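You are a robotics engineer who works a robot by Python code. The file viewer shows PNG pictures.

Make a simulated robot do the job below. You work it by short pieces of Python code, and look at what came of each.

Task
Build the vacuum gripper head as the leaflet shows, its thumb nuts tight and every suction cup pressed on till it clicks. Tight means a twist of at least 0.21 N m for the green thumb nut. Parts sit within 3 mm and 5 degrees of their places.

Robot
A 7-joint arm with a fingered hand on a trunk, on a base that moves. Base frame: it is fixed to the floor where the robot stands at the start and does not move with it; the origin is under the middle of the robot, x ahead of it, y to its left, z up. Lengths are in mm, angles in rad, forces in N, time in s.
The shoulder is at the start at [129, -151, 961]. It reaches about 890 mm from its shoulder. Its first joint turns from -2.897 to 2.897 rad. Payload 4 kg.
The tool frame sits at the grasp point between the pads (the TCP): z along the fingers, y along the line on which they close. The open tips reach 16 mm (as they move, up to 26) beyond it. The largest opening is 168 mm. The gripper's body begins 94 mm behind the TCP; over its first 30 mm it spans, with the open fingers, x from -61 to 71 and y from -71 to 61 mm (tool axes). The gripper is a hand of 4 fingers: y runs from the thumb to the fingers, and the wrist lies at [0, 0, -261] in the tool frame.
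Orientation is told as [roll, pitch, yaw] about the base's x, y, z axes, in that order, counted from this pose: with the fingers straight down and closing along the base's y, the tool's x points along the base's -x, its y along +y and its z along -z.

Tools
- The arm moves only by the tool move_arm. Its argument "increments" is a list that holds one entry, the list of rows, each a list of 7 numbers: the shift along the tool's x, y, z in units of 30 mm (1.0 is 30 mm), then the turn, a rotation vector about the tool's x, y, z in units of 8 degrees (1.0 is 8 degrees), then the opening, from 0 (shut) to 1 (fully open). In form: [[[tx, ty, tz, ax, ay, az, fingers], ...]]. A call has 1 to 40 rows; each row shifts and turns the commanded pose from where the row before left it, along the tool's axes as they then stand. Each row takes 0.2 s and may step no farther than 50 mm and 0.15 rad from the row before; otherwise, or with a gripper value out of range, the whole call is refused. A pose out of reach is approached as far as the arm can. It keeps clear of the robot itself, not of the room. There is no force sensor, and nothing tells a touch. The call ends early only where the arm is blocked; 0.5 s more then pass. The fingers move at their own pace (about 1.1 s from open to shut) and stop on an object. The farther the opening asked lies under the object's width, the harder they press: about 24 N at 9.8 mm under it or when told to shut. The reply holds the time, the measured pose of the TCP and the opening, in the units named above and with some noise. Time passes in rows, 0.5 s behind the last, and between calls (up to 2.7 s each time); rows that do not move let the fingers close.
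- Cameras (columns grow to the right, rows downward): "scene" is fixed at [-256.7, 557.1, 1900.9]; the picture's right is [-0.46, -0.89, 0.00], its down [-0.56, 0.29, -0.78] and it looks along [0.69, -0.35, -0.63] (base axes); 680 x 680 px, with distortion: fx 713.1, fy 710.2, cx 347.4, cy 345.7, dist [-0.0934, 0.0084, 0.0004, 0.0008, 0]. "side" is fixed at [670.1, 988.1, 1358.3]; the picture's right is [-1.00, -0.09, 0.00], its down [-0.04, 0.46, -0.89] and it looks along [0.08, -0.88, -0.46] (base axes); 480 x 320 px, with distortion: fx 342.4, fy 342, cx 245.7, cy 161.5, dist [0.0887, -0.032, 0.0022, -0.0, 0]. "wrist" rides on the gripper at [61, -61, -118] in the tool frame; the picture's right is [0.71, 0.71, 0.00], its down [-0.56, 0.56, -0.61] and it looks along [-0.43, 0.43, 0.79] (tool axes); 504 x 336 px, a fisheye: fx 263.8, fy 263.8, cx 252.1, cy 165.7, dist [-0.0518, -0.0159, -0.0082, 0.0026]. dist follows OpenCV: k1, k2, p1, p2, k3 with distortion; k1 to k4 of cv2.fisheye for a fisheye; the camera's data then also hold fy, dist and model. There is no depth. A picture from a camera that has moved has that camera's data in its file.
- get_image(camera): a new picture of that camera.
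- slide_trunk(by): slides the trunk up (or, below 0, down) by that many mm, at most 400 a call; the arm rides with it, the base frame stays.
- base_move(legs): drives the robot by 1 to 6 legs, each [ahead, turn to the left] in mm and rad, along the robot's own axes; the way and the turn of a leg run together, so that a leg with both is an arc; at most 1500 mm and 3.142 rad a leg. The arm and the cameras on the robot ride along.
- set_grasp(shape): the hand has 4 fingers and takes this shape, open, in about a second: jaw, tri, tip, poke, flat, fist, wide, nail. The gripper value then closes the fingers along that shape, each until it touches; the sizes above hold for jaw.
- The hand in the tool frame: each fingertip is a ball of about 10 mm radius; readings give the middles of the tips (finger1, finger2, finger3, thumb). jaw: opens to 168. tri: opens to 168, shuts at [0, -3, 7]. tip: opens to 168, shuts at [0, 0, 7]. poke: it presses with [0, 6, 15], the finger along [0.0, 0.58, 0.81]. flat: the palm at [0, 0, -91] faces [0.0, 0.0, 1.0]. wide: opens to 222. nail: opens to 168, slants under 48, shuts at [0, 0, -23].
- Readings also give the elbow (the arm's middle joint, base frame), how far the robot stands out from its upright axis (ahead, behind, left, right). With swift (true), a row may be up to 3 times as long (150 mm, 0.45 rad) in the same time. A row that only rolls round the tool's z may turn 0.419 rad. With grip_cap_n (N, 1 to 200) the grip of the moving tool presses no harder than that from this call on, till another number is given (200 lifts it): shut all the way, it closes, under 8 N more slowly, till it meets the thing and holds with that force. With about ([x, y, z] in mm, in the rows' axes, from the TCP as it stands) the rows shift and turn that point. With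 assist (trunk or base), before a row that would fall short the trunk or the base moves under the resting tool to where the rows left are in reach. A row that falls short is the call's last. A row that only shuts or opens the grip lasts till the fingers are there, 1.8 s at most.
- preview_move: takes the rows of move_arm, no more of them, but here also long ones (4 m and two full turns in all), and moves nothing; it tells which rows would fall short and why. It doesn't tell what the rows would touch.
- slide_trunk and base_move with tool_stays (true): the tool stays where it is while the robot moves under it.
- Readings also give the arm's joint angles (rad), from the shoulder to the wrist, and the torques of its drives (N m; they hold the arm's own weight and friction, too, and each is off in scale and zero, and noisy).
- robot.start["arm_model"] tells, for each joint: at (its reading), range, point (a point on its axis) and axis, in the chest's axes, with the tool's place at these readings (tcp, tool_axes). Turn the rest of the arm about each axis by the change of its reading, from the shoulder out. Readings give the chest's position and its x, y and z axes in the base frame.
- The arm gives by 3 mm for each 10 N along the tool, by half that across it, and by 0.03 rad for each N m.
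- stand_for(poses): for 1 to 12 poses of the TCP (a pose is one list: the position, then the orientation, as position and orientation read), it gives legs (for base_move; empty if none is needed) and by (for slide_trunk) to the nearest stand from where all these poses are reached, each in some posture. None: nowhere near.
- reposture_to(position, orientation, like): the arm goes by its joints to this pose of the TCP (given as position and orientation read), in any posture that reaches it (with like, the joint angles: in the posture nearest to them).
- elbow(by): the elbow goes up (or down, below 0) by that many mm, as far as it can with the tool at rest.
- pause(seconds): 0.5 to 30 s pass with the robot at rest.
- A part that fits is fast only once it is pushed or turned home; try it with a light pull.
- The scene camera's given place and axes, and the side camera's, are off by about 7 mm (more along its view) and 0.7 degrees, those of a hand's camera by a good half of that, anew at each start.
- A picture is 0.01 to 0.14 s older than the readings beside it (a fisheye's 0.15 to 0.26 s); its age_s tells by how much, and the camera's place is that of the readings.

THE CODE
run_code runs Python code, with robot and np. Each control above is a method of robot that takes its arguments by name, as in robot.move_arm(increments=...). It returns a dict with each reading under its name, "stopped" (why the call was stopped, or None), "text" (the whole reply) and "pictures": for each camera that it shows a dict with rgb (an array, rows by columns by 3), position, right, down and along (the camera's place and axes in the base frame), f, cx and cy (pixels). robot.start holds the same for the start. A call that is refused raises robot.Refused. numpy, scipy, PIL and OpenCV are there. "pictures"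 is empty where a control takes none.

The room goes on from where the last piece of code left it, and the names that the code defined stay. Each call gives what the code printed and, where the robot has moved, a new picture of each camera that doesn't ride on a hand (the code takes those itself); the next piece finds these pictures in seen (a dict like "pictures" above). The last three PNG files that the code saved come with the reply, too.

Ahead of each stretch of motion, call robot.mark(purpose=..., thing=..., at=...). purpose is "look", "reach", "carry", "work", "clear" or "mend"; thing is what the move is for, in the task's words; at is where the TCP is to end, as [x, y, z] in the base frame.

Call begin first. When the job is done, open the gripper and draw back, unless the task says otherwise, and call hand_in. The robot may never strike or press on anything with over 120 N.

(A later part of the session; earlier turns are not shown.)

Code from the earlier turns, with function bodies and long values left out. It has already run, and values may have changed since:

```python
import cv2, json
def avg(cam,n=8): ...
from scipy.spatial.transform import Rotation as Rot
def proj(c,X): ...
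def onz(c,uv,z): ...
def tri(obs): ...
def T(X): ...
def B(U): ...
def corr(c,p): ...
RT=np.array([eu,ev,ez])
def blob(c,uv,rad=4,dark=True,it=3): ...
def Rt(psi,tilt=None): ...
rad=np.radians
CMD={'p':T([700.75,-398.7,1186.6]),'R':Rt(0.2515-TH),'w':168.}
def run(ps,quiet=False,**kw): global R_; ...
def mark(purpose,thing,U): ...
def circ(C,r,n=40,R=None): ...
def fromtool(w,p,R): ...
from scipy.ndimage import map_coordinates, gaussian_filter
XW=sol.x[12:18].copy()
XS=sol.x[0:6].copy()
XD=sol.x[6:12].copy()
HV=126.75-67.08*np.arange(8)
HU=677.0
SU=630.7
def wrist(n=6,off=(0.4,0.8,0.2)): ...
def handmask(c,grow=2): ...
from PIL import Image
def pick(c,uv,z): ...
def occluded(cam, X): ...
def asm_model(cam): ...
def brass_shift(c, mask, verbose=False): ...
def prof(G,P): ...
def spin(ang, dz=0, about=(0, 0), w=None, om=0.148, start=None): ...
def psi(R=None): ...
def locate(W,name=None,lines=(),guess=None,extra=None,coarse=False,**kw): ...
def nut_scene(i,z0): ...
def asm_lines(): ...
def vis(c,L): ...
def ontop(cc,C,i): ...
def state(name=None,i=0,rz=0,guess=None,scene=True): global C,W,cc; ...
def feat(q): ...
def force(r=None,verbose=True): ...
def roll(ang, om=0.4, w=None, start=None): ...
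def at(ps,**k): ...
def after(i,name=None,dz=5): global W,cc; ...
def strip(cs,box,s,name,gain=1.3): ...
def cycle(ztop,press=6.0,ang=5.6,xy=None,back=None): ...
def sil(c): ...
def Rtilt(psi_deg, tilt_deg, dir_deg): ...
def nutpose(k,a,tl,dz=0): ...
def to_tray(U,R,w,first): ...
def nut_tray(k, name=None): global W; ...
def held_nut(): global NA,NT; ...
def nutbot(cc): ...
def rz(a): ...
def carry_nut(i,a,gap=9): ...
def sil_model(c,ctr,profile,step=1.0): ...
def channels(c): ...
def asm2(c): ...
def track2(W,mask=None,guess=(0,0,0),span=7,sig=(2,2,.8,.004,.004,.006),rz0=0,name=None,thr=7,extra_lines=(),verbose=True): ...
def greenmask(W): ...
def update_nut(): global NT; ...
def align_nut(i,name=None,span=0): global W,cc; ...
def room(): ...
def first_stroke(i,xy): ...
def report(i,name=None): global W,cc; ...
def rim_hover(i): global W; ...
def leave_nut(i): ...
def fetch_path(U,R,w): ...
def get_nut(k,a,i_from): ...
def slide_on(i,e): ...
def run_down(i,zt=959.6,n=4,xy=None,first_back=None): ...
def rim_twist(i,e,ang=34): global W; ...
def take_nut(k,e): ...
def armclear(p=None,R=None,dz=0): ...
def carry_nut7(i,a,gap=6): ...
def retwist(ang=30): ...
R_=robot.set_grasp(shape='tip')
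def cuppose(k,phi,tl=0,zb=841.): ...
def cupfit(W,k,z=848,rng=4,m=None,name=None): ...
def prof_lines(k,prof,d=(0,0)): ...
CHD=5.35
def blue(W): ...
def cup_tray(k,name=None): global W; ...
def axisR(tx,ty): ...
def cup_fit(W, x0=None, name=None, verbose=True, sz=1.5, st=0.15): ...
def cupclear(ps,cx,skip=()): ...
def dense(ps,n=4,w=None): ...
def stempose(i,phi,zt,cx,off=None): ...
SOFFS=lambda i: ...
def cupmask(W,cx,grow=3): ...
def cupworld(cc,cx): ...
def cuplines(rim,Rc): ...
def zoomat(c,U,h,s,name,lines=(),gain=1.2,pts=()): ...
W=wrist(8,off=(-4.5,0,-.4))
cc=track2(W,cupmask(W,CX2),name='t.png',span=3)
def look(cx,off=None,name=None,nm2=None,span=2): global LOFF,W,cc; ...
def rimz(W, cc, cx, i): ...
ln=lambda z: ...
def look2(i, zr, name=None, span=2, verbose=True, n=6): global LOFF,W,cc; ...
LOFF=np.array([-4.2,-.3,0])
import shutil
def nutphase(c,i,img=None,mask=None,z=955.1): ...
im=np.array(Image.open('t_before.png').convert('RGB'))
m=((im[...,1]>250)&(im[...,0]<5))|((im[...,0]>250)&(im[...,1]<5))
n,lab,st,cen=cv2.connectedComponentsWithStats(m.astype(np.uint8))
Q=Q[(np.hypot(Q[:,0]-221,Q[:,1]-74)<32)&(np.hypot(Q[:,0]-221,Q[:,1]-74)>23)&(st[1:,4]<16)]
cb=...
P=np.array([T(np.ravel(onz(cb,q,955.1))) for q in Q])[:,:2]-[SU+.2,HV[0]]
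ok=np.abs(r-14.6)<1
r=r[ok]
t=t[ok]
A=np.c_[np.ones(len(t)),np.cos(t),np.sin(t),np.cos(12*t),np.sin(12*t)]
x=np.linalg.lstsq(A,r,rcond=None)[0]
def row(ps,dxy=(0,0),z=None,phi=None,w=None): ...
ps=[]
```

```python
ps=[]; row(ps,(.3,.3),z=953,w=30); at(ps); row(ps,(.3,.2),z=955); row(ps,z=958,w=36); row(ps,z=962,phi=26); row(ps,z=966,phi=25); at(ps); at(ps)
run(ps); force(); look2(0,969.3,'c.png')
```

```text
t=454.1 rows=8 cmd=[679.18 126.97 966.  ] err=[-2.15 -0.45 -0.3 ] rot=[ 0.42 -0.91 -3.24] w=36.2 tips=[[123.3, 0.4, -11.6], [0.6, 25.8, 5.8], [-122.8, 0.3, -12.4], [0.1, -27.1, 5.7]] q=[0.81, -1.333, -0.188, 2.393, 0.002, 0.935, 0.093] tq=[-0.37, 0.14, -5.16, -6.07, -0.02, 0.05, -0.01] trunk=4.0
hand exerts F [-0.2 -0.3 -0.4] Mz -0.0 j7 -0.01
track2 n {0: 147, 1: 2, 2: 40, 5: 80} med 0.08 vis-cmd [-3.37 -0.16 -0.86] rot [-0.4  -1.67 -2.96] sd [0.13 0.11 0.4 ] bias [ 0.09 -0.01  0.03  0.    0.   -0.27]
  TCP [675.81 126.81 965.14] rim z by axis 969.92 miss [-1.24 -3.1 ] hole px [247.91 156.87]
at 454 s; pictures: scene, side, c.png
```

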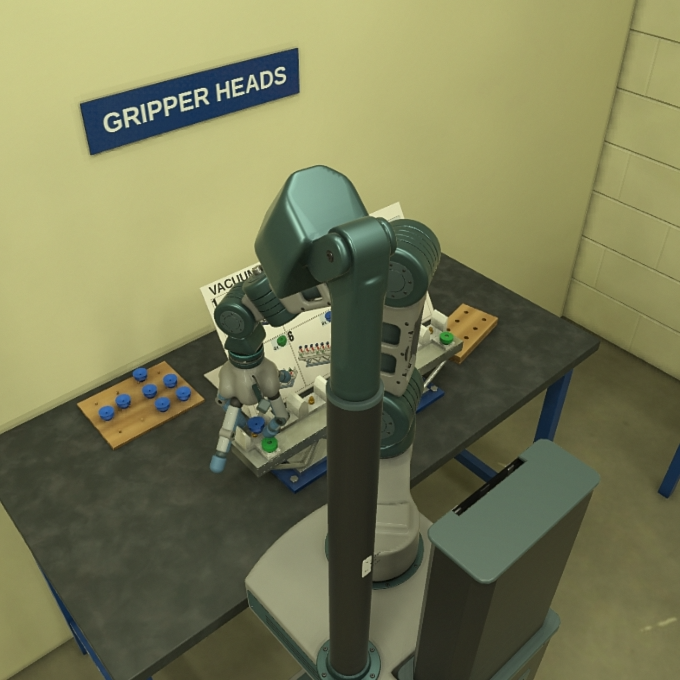

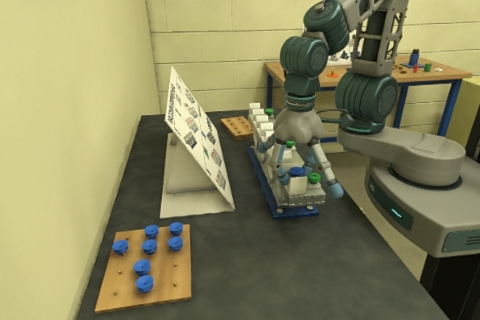

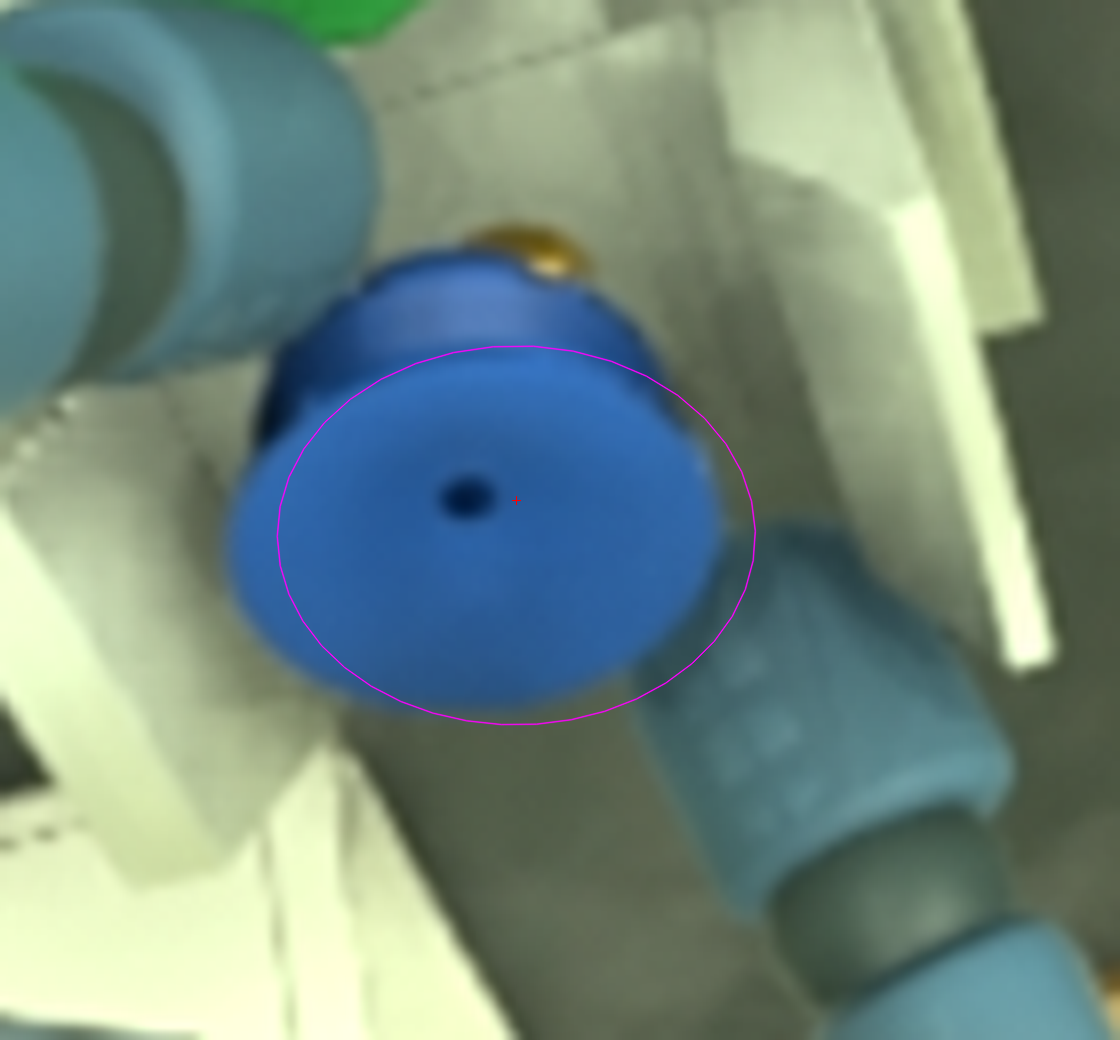

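```python
x0=np.r_[cc['RT'].T@(np.array([HU-1.2,HV[0]-3.1,970.])-cc['U']),0,0]; print(x0)
cx=cup_fit(W,x0,None,sz=2.5,st=.25); cx=cup_fit(W,cx,'c.png',sz=2.5,st=.25)
rim,base,Rc=cupworld(cc,cx); print(rim,base,Rc[:,2])
S=corr(avg('scene',12),XS); D=corr(avg('side',12),XD)
hc=rim+Rc@[0,0,CHD]
hs=np.array(blob(S,proj(S,B(hc))[0],rad=2)); hw=np.array(blob(W,proj(cc,B(hc))[0],rad=4))
r=tri([(S,hs),(cc,hw)]); print(r[1], T(r[0]),hc)
zoomat(S,[HU,HV[0],960],28,16,'s.png',cuplines(rim,Rc)+[(circ(B([HU,HV[0],942.8]),5.75),(0,255,0))],gain=1.5)
zoomat(D,[HU,HV[0],960],22,20,'d.png',cuplines(rim,Rc))
```

```text
[-2.87 -1.33 -4.86  0.    0.  ]
cup rim [-1.74 -1.95 -7.05] tilt deg [6.8 2.2] sd [0.43 0.34 0.7 ] [0.7 0.8] n 71 med 0.2 hole res [ 0.04 -0.14]
cup rim [-1.59 -2.07 -7.3 ] tilt deg [7.  2.3] sd [0.42 0.33 0.69] [0.7 0.8] n 71 med 0.19 hole res [ 0.06 -0.16]
[674.59 124.51 972.43] [671.83 124.17 950.61] [-0.13 -0.02 -0.99]
[array([-0.11, -0.06]), array([-0.29, -0.29])] [673.94 124.21 966.89] [673.92 124.42 967.13]
at 454 s; pictures: c.png, s.png, d.png
```

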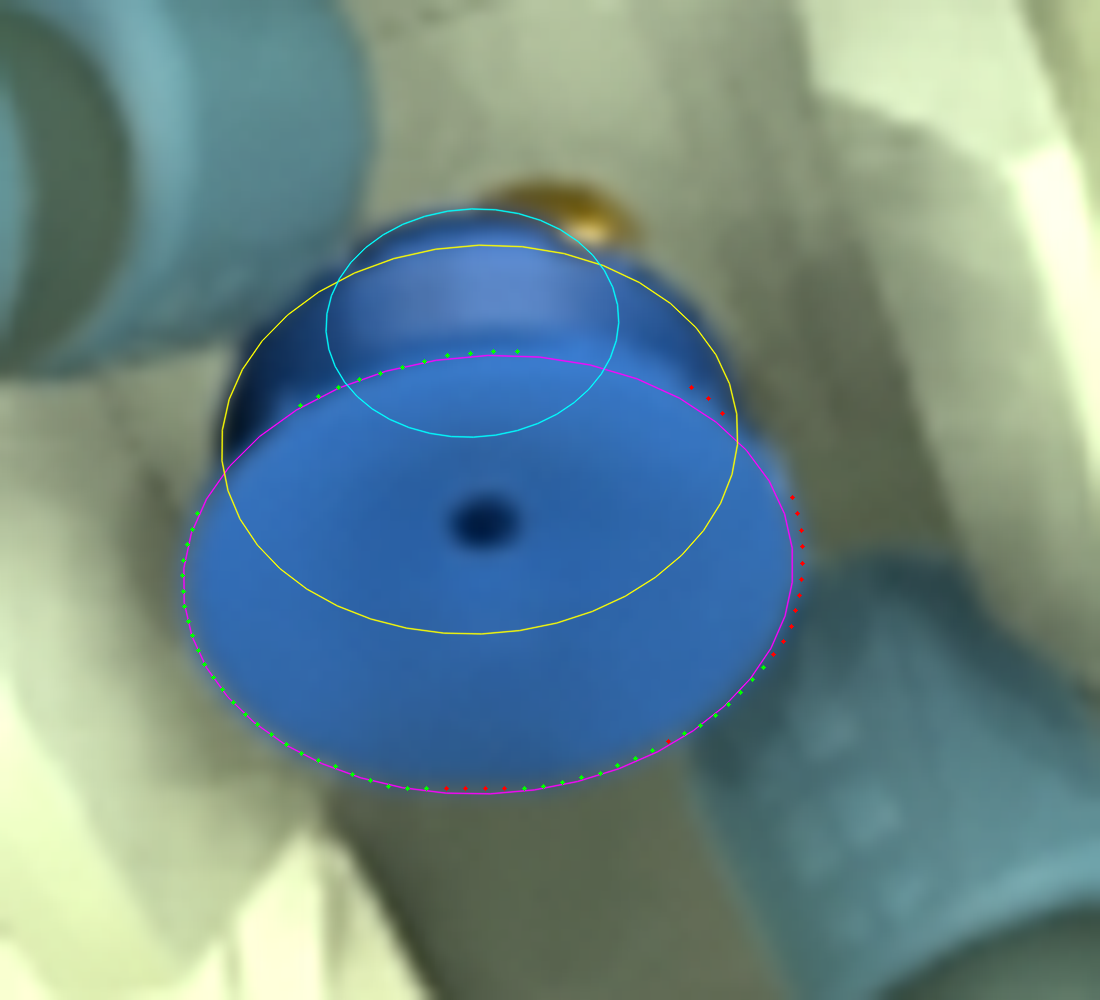

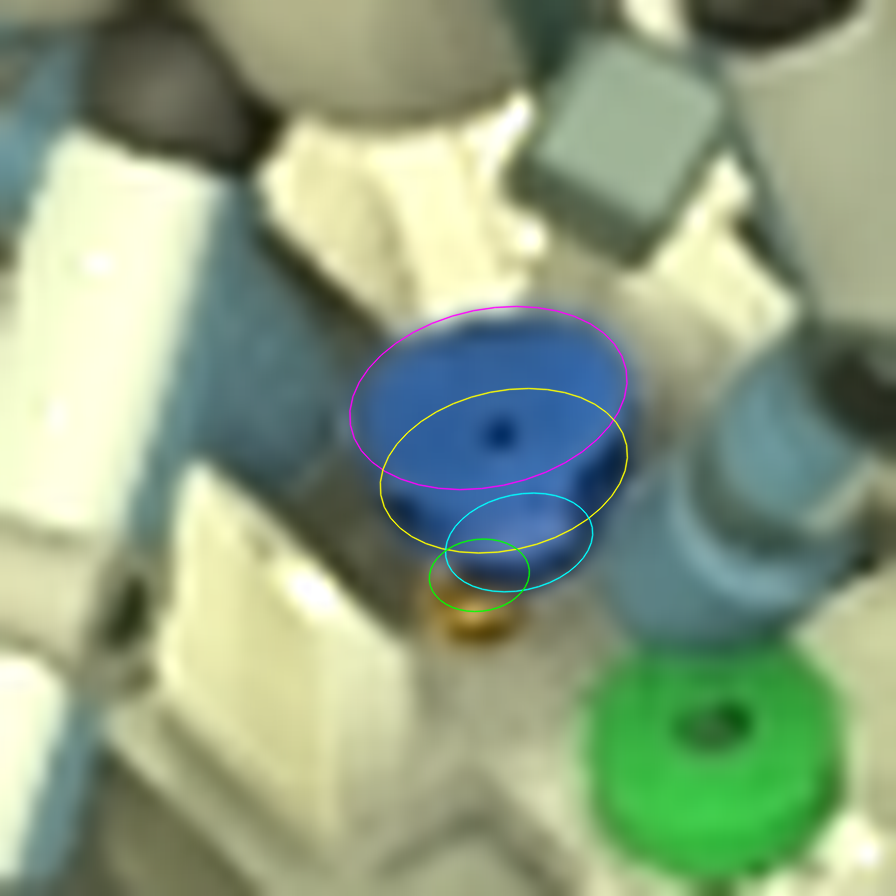

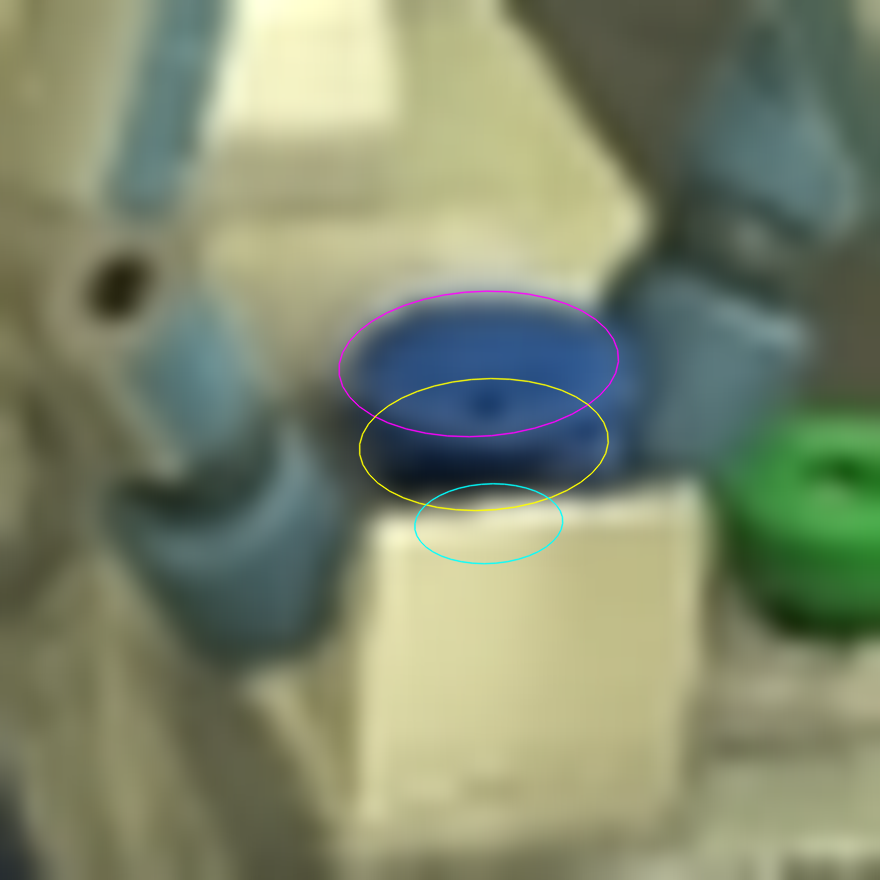

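```python
ey=np.array([np.cos(rad(25)),np.sin(rad(25))])
mark('mend','blue suction cup',np.r_[CMD['p'][:2]-3.2*ey,968])
ps=[]; row(ps,-1.1*ey,z=966.3); row(ps,-1.1*ey,z=967); row(ps,-1.0*ey,z=968); at(ps); at(ps)
run(ps); force()
def look3(cx,name='c.png',scene=True):
    global W,cc,LOFF,S
    F,_=force(verbose=False); W=wrist(6,off=(LOFF[0],LOFF[1],-.3*F[2]-.5))
    cc=track2(W,cupmask(W,cx,6),span=2,sig=(2,2,1.2,.004,.004,.006)); LOFF=cc['U']-CMD['p']
    cx=cup_fit(W,cx,None,verbose=False,sz=2.5,st=.25); cx=cup_fit(W,cx,name,sz=2.5,st=.25); rim,base,Rc=cupworld(cc,cx); hc=rim+Rc@[0,0,CHD]
    print('  TCP',cc['U'].round(2),'rim',rim.round(2),'base',base.round(2),'axis',Rc[:,2].round(3))
    if scene:
        S=corr(avg('scene',10),XS); hs=np.array(blob(S,proj(S,B(hc))[0],rad=2)); hw=np.array(blob(W,proj(cc,B(hc))[0],rad=4)); r=tri([(S,hs),(cc,hw)]); print('  hole tri',T(r[0]).round(2),'fit',hc.round(2))
        zoomat(S,rim-[0,0,10],28,16,'s.png',cuplines(rim,Rc),gain=1.5)
    return cx,rim,base
cx,rim,base=look3(cx+[0,1.,2,-.06,0])
```

```text
t=455.4 rows=5 cmd=[676.28 125.62 968.  ] err=[-4.34 -1.18 -0.5 ] rot=[-1.39 -1.75 -3.23] w=35.2 tips=[[124.2, 0.5, -12.1], [0.3, 26.8, 7.3], [-124.0, 0.7, -12.4], [0.2, -27.6, 7.4]] q=[0.815, -1.342, -0.204, 2.4, 0.002, 0.946, 0.096] tq=[-0.61, 0.03, -4.73, -6.01, -0.36, 0.2, 0.02] trunk=4.0
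hand exerts F [-1.4  0.7 -0.5] Mz -0.03 j7 0.02
track2 n {0: 130, 1: 2, 2: 40, 4: 5, 5: 79} med 0.07 vis-cmd [-3.72 -0.15 -0.68] rot [-1.19 -1.6  -2.53] sd [0.14 0.12 0.41] bias [ 0.07 -0.02  0.02 -0.   -0.1  -0.27]
cup rim [-0.01 -2.75 -6.05] tilt deg [-0.4  1. ] sd [0.3  0.28 0.56] [0.8 0.8] n 75 med 0.19 hole res [ 0.09 -0.17]
  TCP [672.56 125.46 967.32] rim [670.07 124.31 973.36] base [670.1  124.69 951.36] axis [ 0.    0.02 -1.  ]
  hole tri [671.61 123.96 966.26] fit [670.08 124.4  968.01]
at 455 s; pictures: scene, side, c.png, s.png
```

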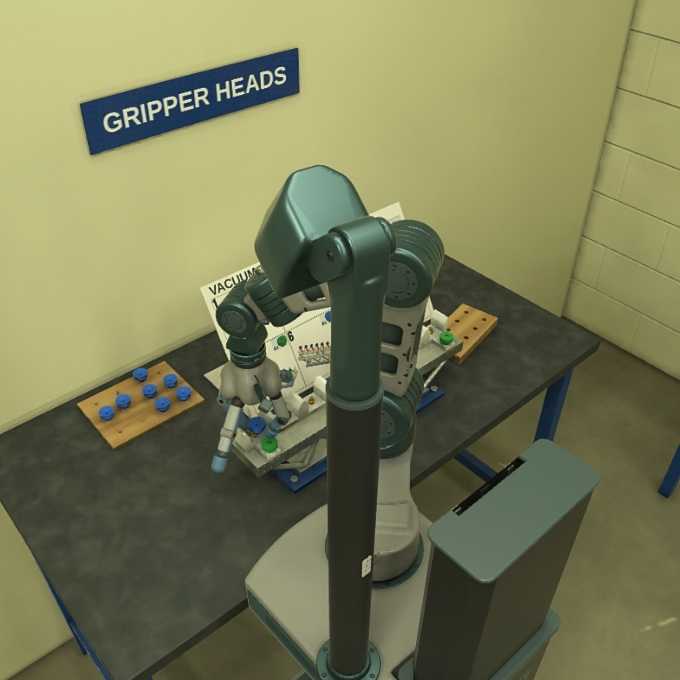

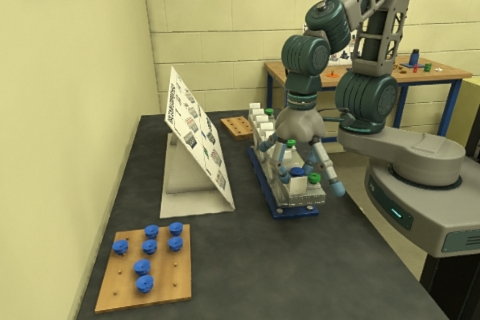

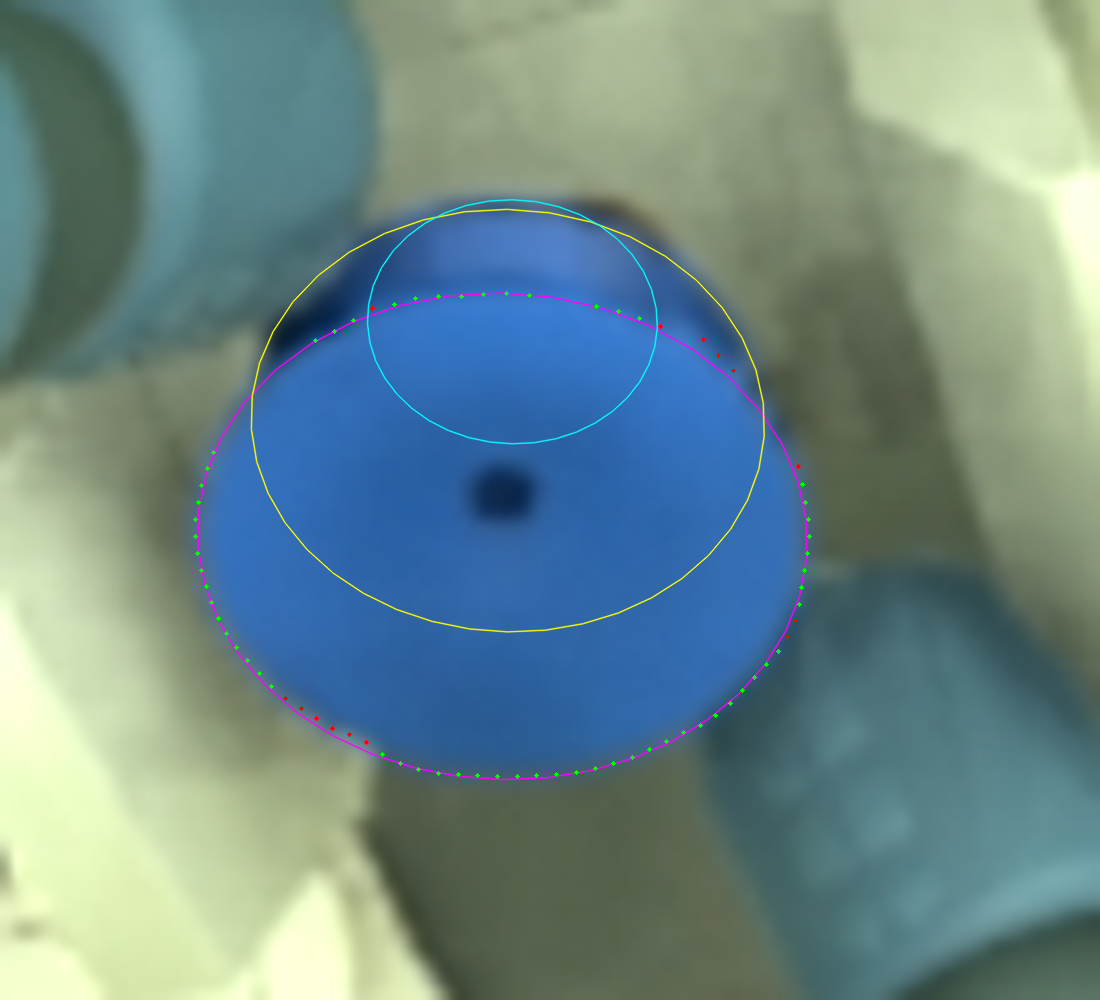

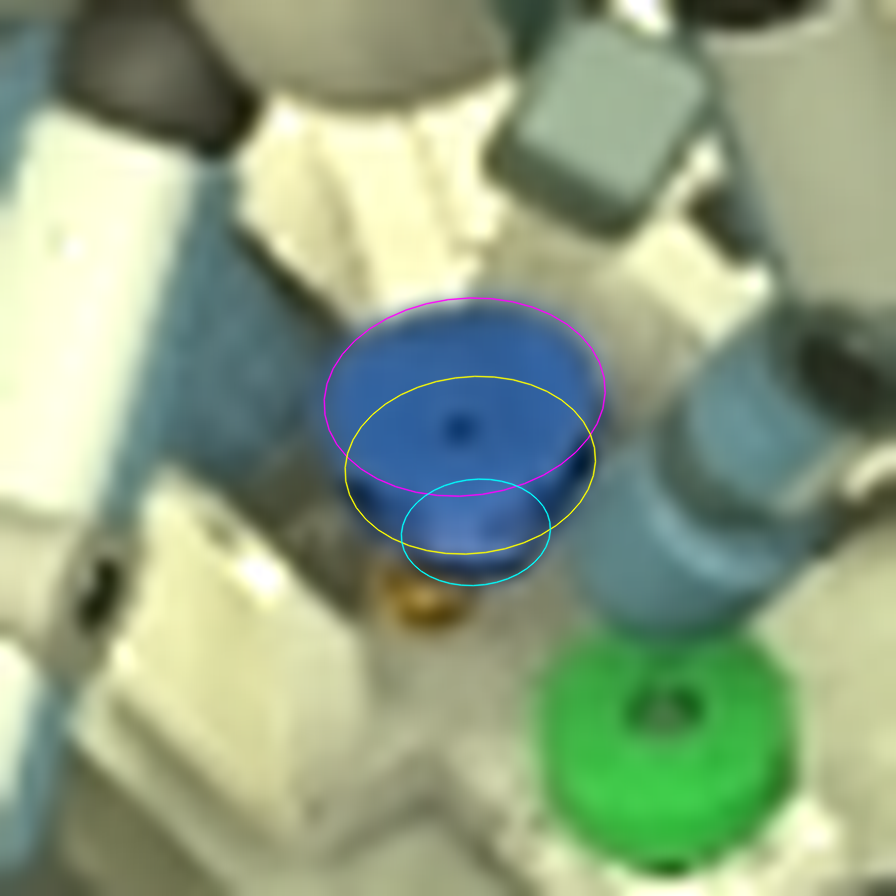

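```python
mark('mend','blue suction cup',np.r_[CMD['p'][:2]-3*ey,970.7])
ps=[]; row(ps,-.2*ey,z=969.4); row(ps,-.2*ey,z=970.7); row(ps,-1.3*ey,w=32.5); row(ps,-1.3*ey,w=29); at(ps,w=0); at(ps); at(ps)
run(ps,grip_cap_n=14); force()
cx,rim,base=look3(np.array([-1,1.5,-2.5,0,0]))
```

```text
t=457.5 rows=7 cmd=[673.56 124.35 970.7 ] err=[-3.85  0.66 -0.1 ] rot=[ 0.42 -0.91 -3.24] w=31.5 tips=[[104.1, 0.0, 3.0], [0.6, 20.0, 4.7], [-102.2, 0.3, 2.7], [0.1, -23.2, 4.9]] q=[0.817, -1.346, -0.216, 2.402, 0.002, 0.956, 0.098] tq=[-0.4, 0.25, -4.96, -6.38, -0.02, 0.04, 0.02] trunk=4.0
hand exerts F [-0.2 -0.2  0.2] Mz -0.03 j7 0.02
track2 n {0: 144, 1: 2, 2: 40, 5: 82} med 0.07 vis-cmd [-3.34  0.26 -1.16] rot [-0.72 -1.28 -2.91] sd [0.15 0.11 0.4 ] bias [ 0.09  0.    0.04  0.    0.   -0.27]
cup rim [-0.81 -0.26 -4.11] tilt deg [ 0.2 -0.1] sd [0.32 0.34 0.63] [0.8 0.9] n 76 med 0.2 hole res [-0.02 -0.17]
  TCP [670.22 124.62 969.54] rim [670.32 123.77 973.65] base [670.31 123.71 951.65] axis [-0. -0. -1.]
  hole tri [669.83 124.09 969.46] fit [670.32 123.76 968.3 ]
at 458 s; pictures: scene, side, c.png, s.png
```

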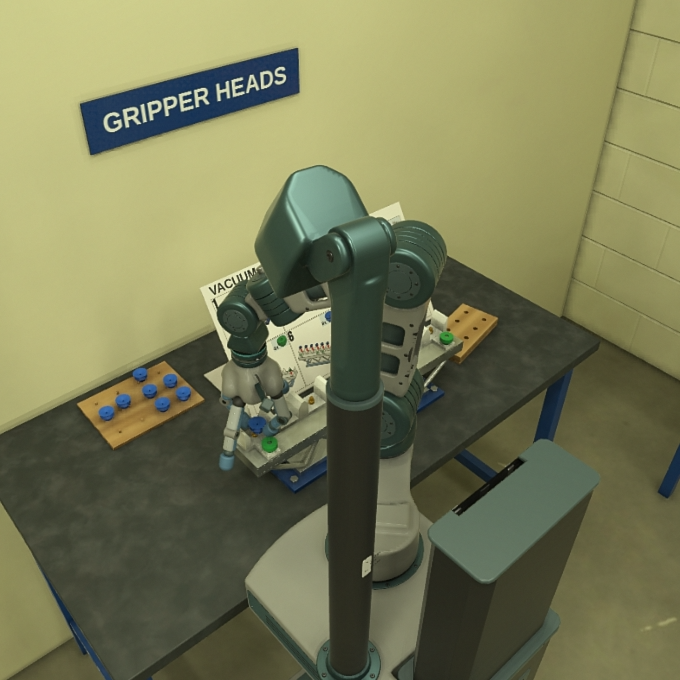

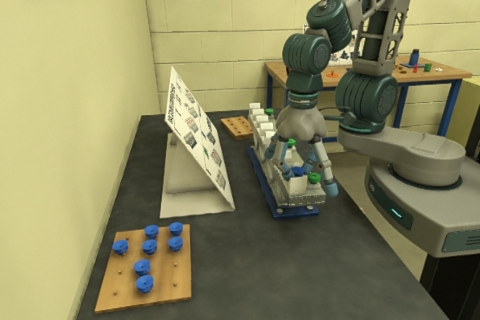

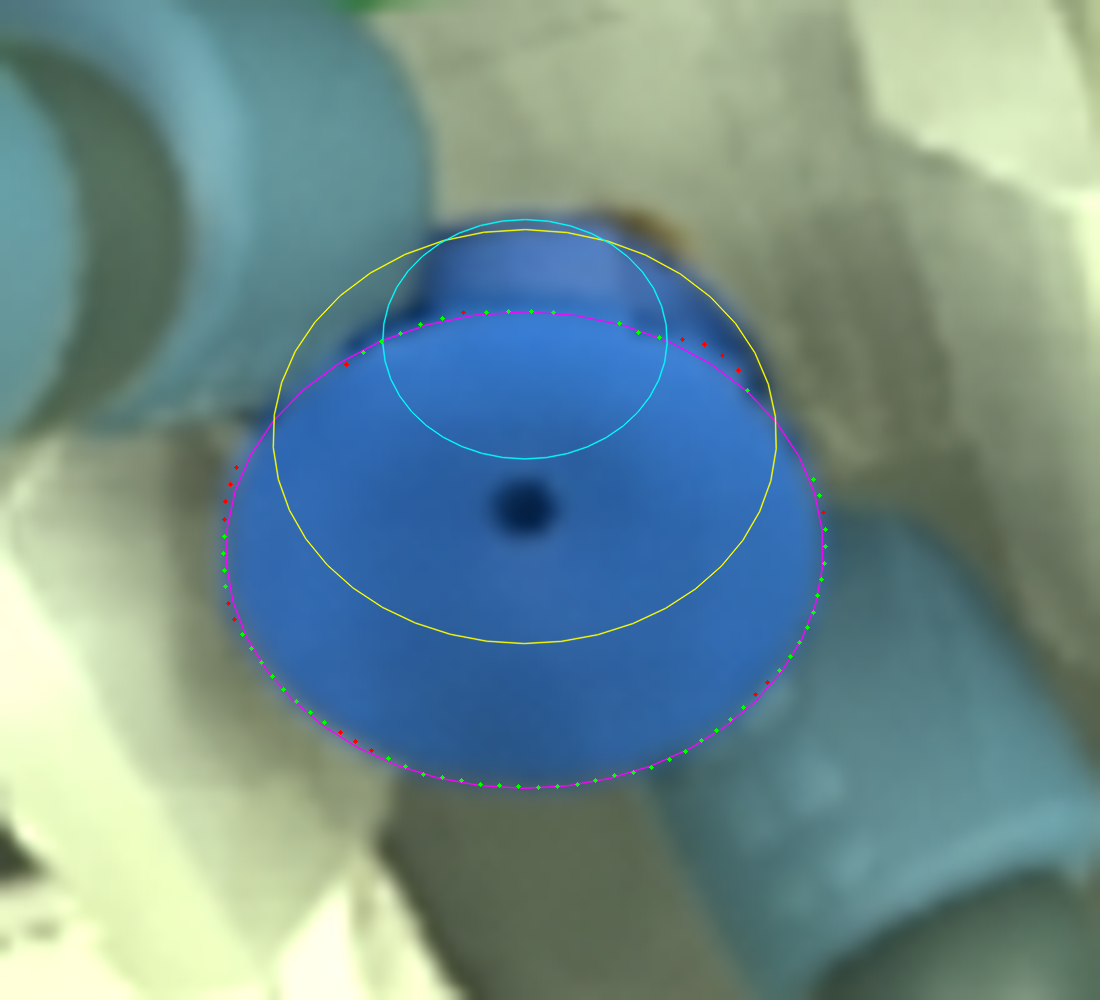

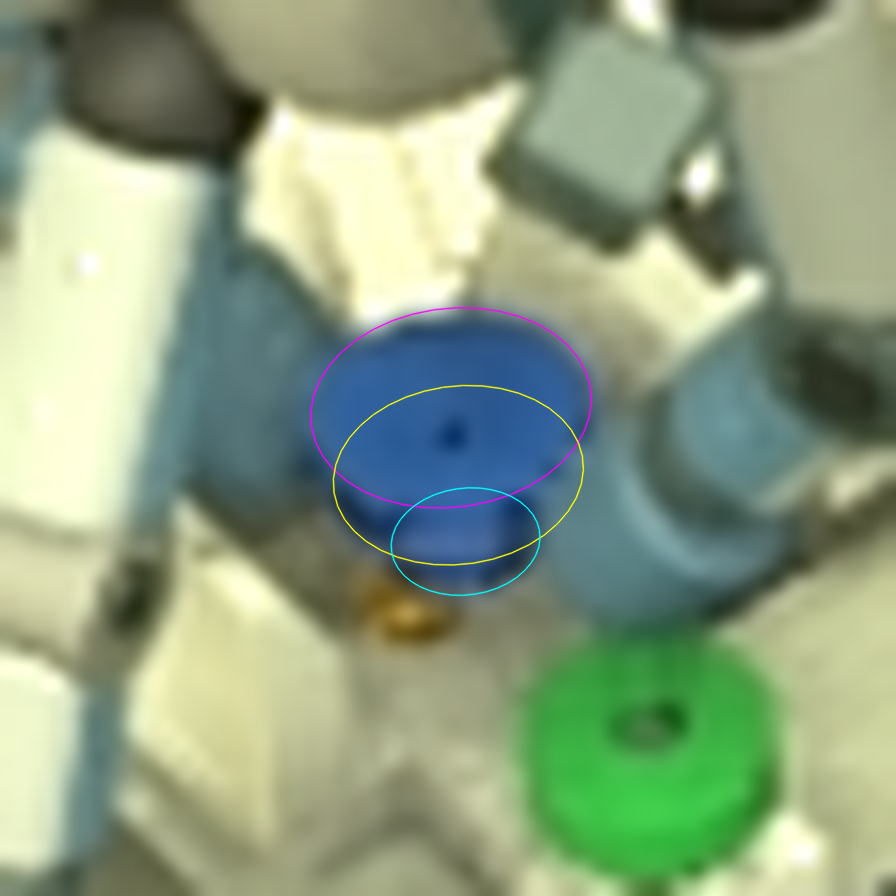

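```python
d=np.array([HU-670.15,HV[0]-123.9]); mark('mend','blue suction cup',np.r_[CMD['p'][:2]+d,970.7])
ps=[]; row(ps,d*.25,z=972.3); row(ps,d*.45,z=972.3); row(ps,d*.3,z=970.7); at(ps); at(ps)
run(ps,grip_cap_n=40); force()
cx,rim,base=look3(cx)
```

```text
t=458.7 rows=5 cmd=[680.41 127.2  970.7 ] err=[-4.88 -0.08  1.2 ] rot=[ 0.42 -0.91 -3.24] w=32.0 tips=[[97.7, 0.0, 4.4], [-0.5, 19.0, 4.9], [-98.1, 0.0, 5.0], [0.0, -22.1, 4.9]] q=[0.806, -1.33, -0.197, 2.382, 0.002, 0.956, 0.094] tq=[-0.73, -0.33, -5.46, -5.96, 0.06, -0.04, 0.03] trunk=4.0
hand exerts F [ 0.1 -0.1 -0.5] Mz -0.039 j7 0.03
track2 n {0: 145, 1: 2, 2: 40, 4: 8, 5: 92} med 0.08 vis-cmd [-3.64 -0.04 -0.88] rot [-1.33 -0.62 -2.51] sd [0.13 0.11 0.39] bias [ 0.08 -0.02 -0.03  0.   -0.15 -0.29]
cup rim [-0.82  0.05 -4.48] tilt deg [ 0.9 -0.7] sd [0.33 0.35 0.65] [0.8 0.9] n 74 med 0.25 hole res [-0.   -0.21]
  TCP [676.77 127.16 969.82] rim [677.16 126.45 974.31] base [676.98 126.03 952.31] axis [-0.01 -0.02 -1.  ]
  hole tri [677.81 126.07 968.09] fit [677.12 126.35 968.96]
at 459 s; pictures: scene, side, c.png, s.png
```

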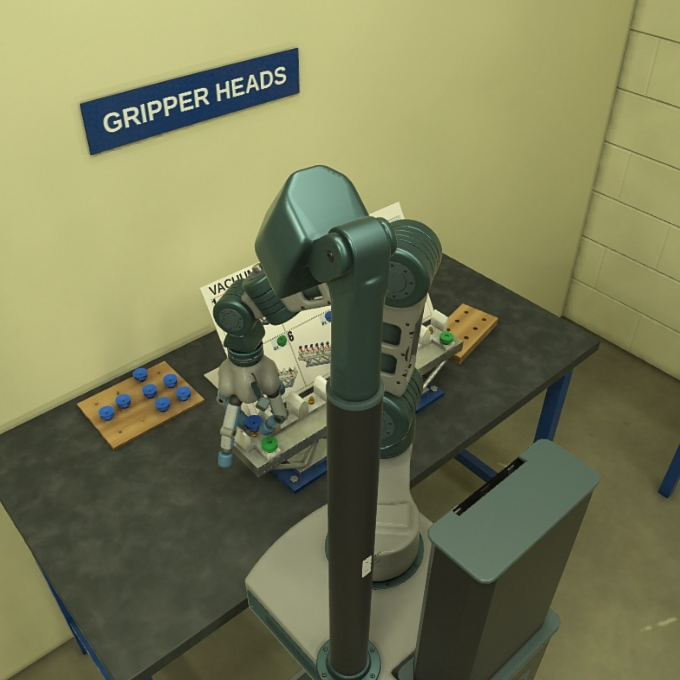

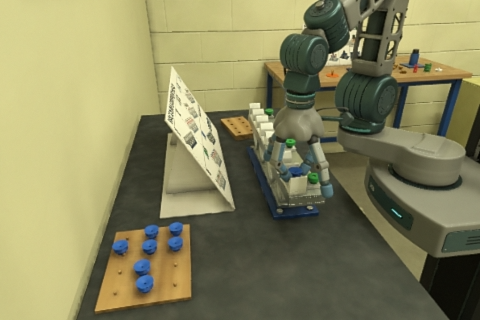

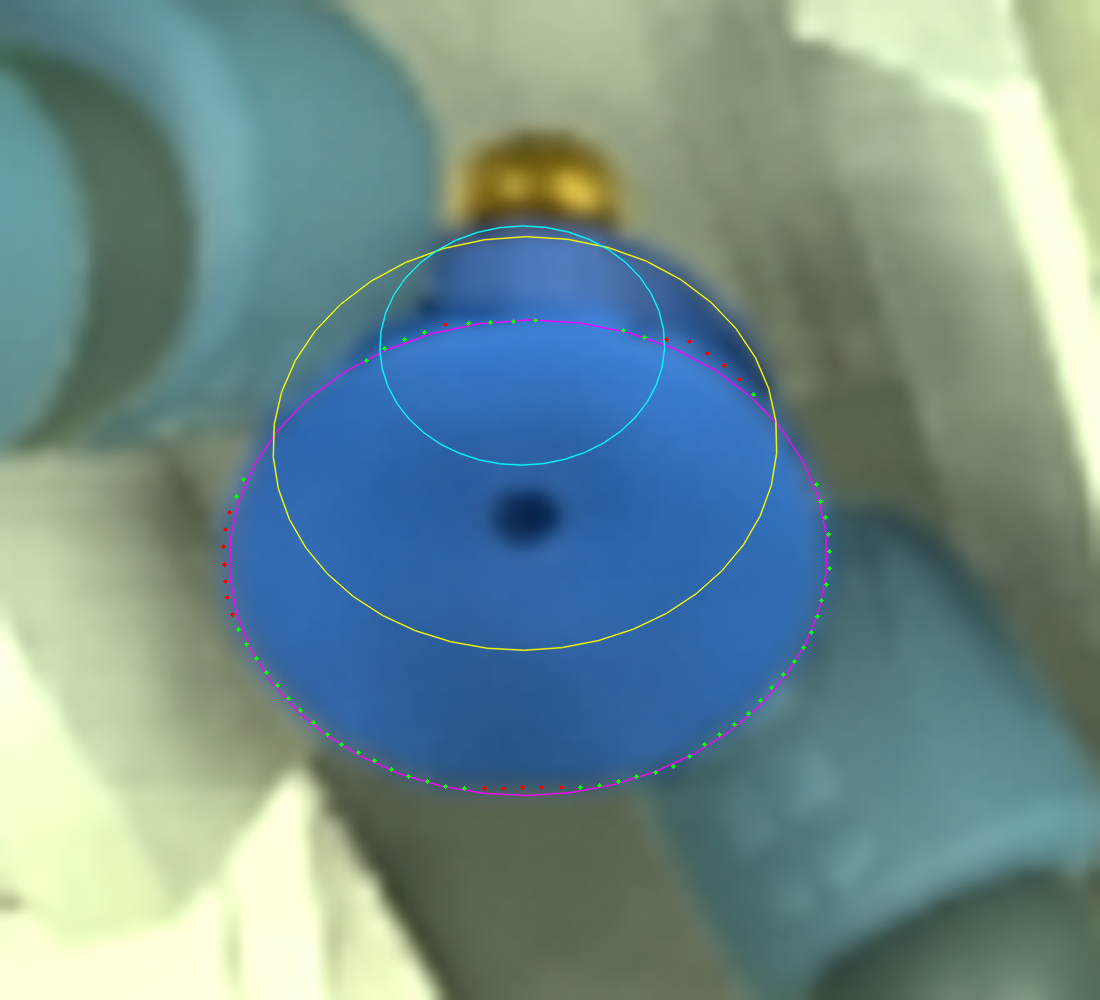

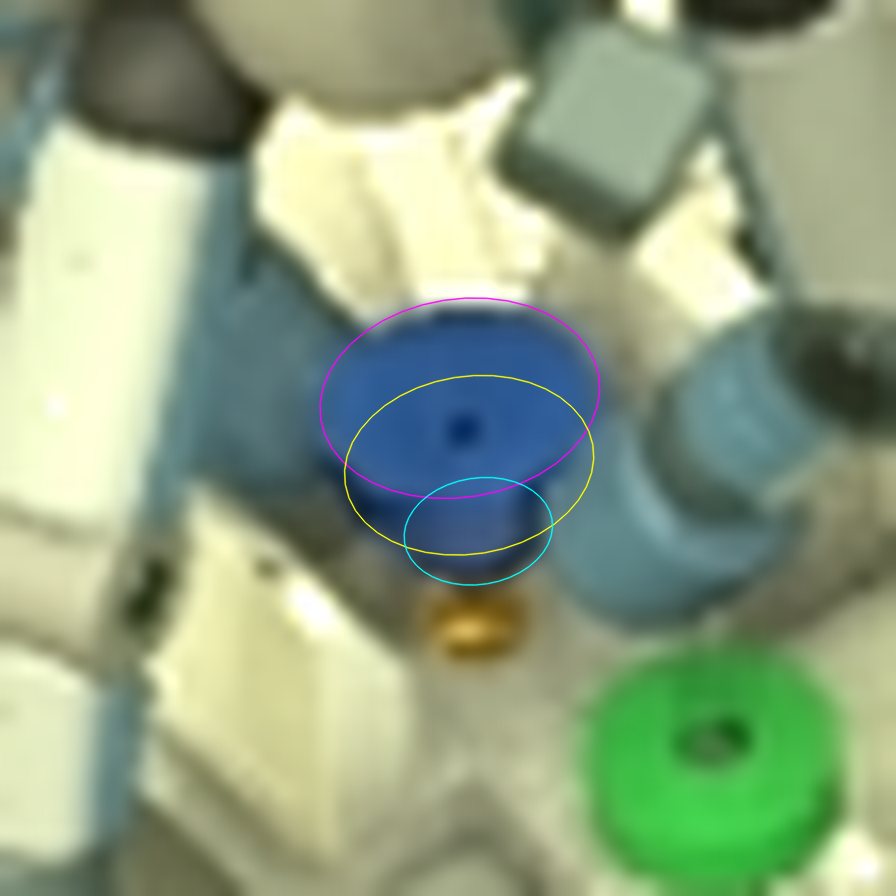

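```python
mark('work','blue suction cup',[680.2,127.7,954])
ps=[]; row(ps,(-.2,.5),z=968); row(ps,z=965); row(ps,z=962); row(ps,z=960); at(ps); run(ps,quiet=True)
zr=966.7; LOGP=[]
for k in range(7):
    F,_=force(); zr=look2(0,zr,'c.png',verbose=False); LOGP.append((CMD['p'][2],round(F[2],1),round(zr,2),R_['width'],R_['fingertips'][1],R_['fingertips'][3]))
    if F[2]<-15 or k==6: break
    ps=[]; row(ps,z=CMD['p'][2]-1.4); at(ps); run(ps,quiet=True)
for l in LOGP: print(l)
```

```text
hand exerts F [ 0.4 -0.1 -8.9] Mz -0.01 j7 0.0
  TCP [676.4  127.91 962.76] rim z by axis 967.78 miss [0.16 0.44] hole px [252.62 157.02]
hand exerts F [ 0.6  0.1 -9.4] Mz 0.0 j7 -0.01
  TCP [676.55 128.04 961.79] rim z by axis 966.95 miss [0.2  0.55] hole px [252.52 157.04]
hand exerts F [ 0.5  0.5 -8.6] Mz -0.02 j7 0.01
  TCP [676.5  127.84 959.84] rim z by axis 964.94 miss [0.12 0.34] hole px [252.47 156.95]
hand exerts F [ -0.6  -0.5 -10.2] Mz 0.03 j7 -0.04
  TCP [676.44 127.85 959.01] rim z by axis 964.11 miss [0.12 0.33] hole px [252.49 157.02]
hand exerts F [  0.4   0.5 -13.4] Mz -0.0 j7 -0.01
  TCP [676.45 127.84 958.73] rim z by axis 963.98 miss [0.13 0.35] hole px [252.52 157.17]
hand exerts F [ -0.4  -0.4 -15.7] Mz 0.01 j7 -0.02
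  TCP [676.58 127.92 958.25] rim z by axis 963.94 miss [0.08 0.23] hole px [252.08 157.51]
(np.float64(960.0), np.float64(-8.9), np.float64(967.78), 32.3, [-0.5, 19.0, 4.9], [0.0, -22.1, 4.9])
(np.float64(958.6), np.float64(-9.4), np.float64(966.95), 32.5, [-0.6, 19.2, 4.1], [0.0, -22.1, 4.9])
(np.float64(957.2), np.float64(-8.6), np.float64(964.94), 32.5, [-0.6, 19.2, 4.1], [0.0, -22.1, 4.9])
(np.float64(955.8000000000001), np.float64(-10.2), np.float64(964.11), 32.5, [-0.6, 19.2, 4.1], [0.0, -22.1, 4.9])
(np.float64(954.4000000000001), np.float64(-13.4), np.float64(963.98), 32.9, [-0.6, 19.2, 4.1], [0.0, -22.1, 4.9])
(np.float64(953.0000000000001), np.float64(-15.7), np.float64(963.94), 32.8, [-0.6, 19.2, 4.1], [0.0, -22.1, 4.9])
at 463 s; pictures: scene, side, c.png
```

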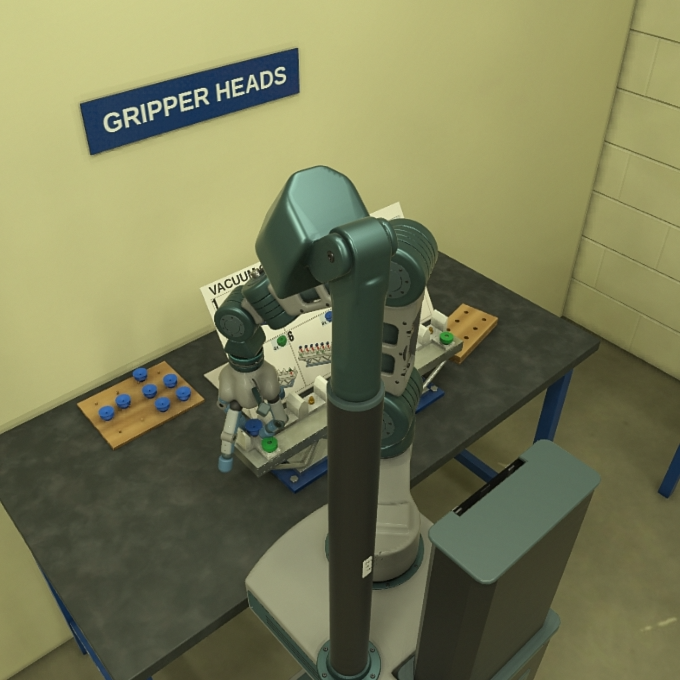

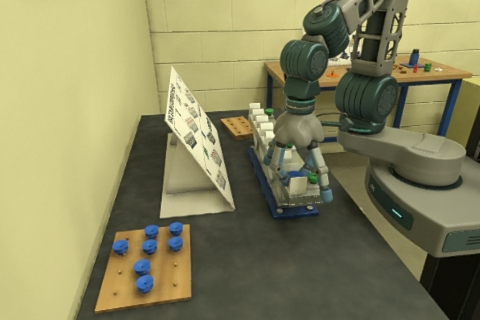

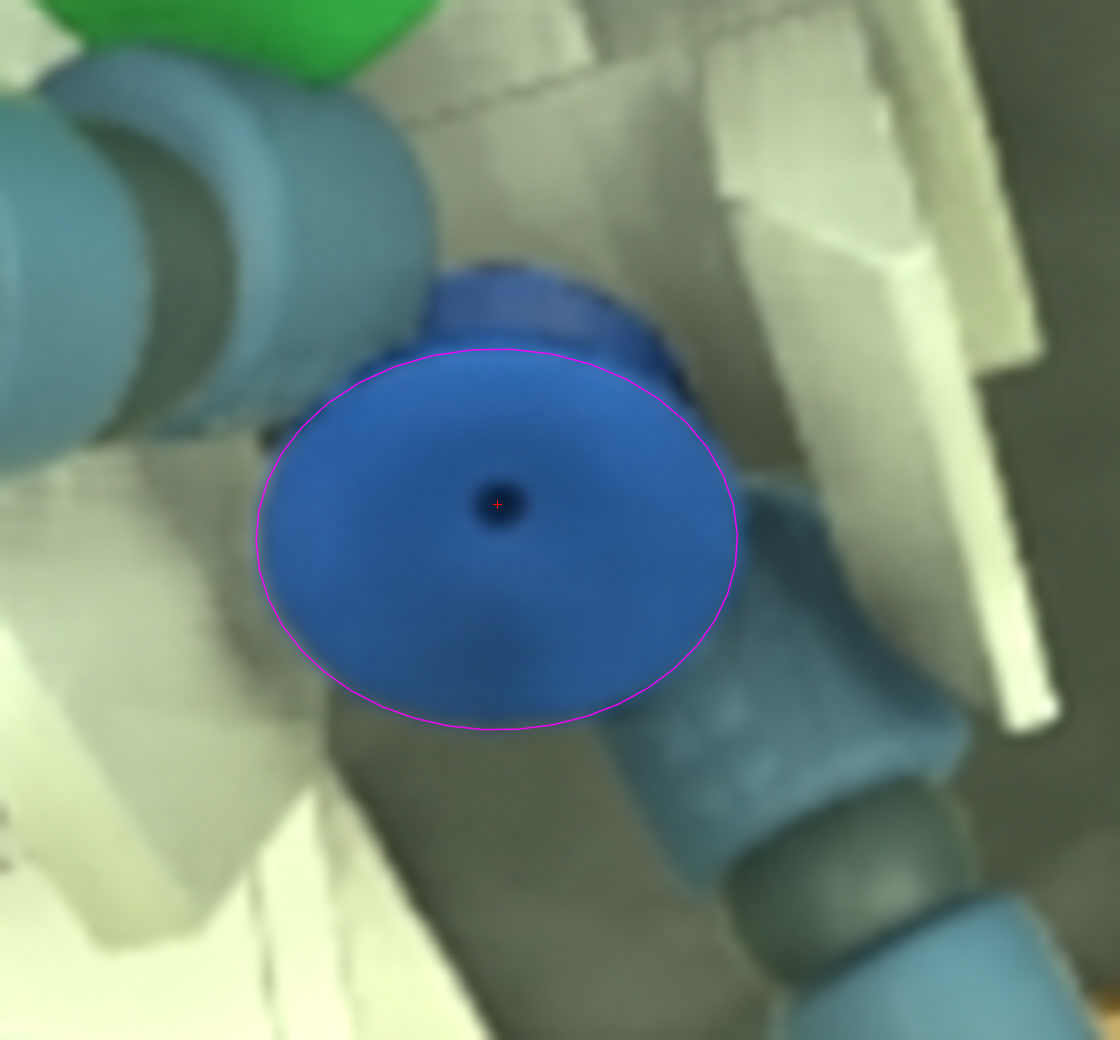

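```python
mark('work','blue suction cup',[680.2,127.7,963.3])
ps=[]; row(ps,z=956); row(ps,z=959); row(ps,z=961.5); row(ps,z=963.3); at(ps); at(ps); run(ps)
force(); zr=look2(0,964.5,'c.png')
```

```text
t=464.5 rows=6 cmd=[680.21 127.7  963.3 ] err=[-3.06 -0.69 -0.5 ] rot=[ 0.91  0.42 -0.24] w=31.6 tips=[[97.7, 0.0, 4.4], [-0.2, 19.1, 5.3], [-98.1, 0.0, 5.0], [-0.6, -22.2, 4.2]] q=[0.803, -1.325, -0.185, 2.4, 0.002, 0.927, 0.093] tq=[-0.12, 0.28, -7.57, -8.64, -0.04, 0.08, -0.02] trunk=4.0
hand exerts F [-0.3 -0.4 10. ] Mz 0.01 j7 -0.02
track2 n {0: 148, 1: 2, 2: 40, 5: 82} med 0.07 vis-cmd [-3.89 -0.43 -2.23] rot [-1.1  -1.11 -2.98] sd [0.12 0.11 0.38] bias [ 0.08 -0.03 -0.06  0.    0.   -0.28]
  TCP [676.32 127.28 961.07] rim z by axis 964.78 miss [-0.19 -0.51] hole px [251.91 155.38]
at 465 s; pictures: scene, side, c.png
```

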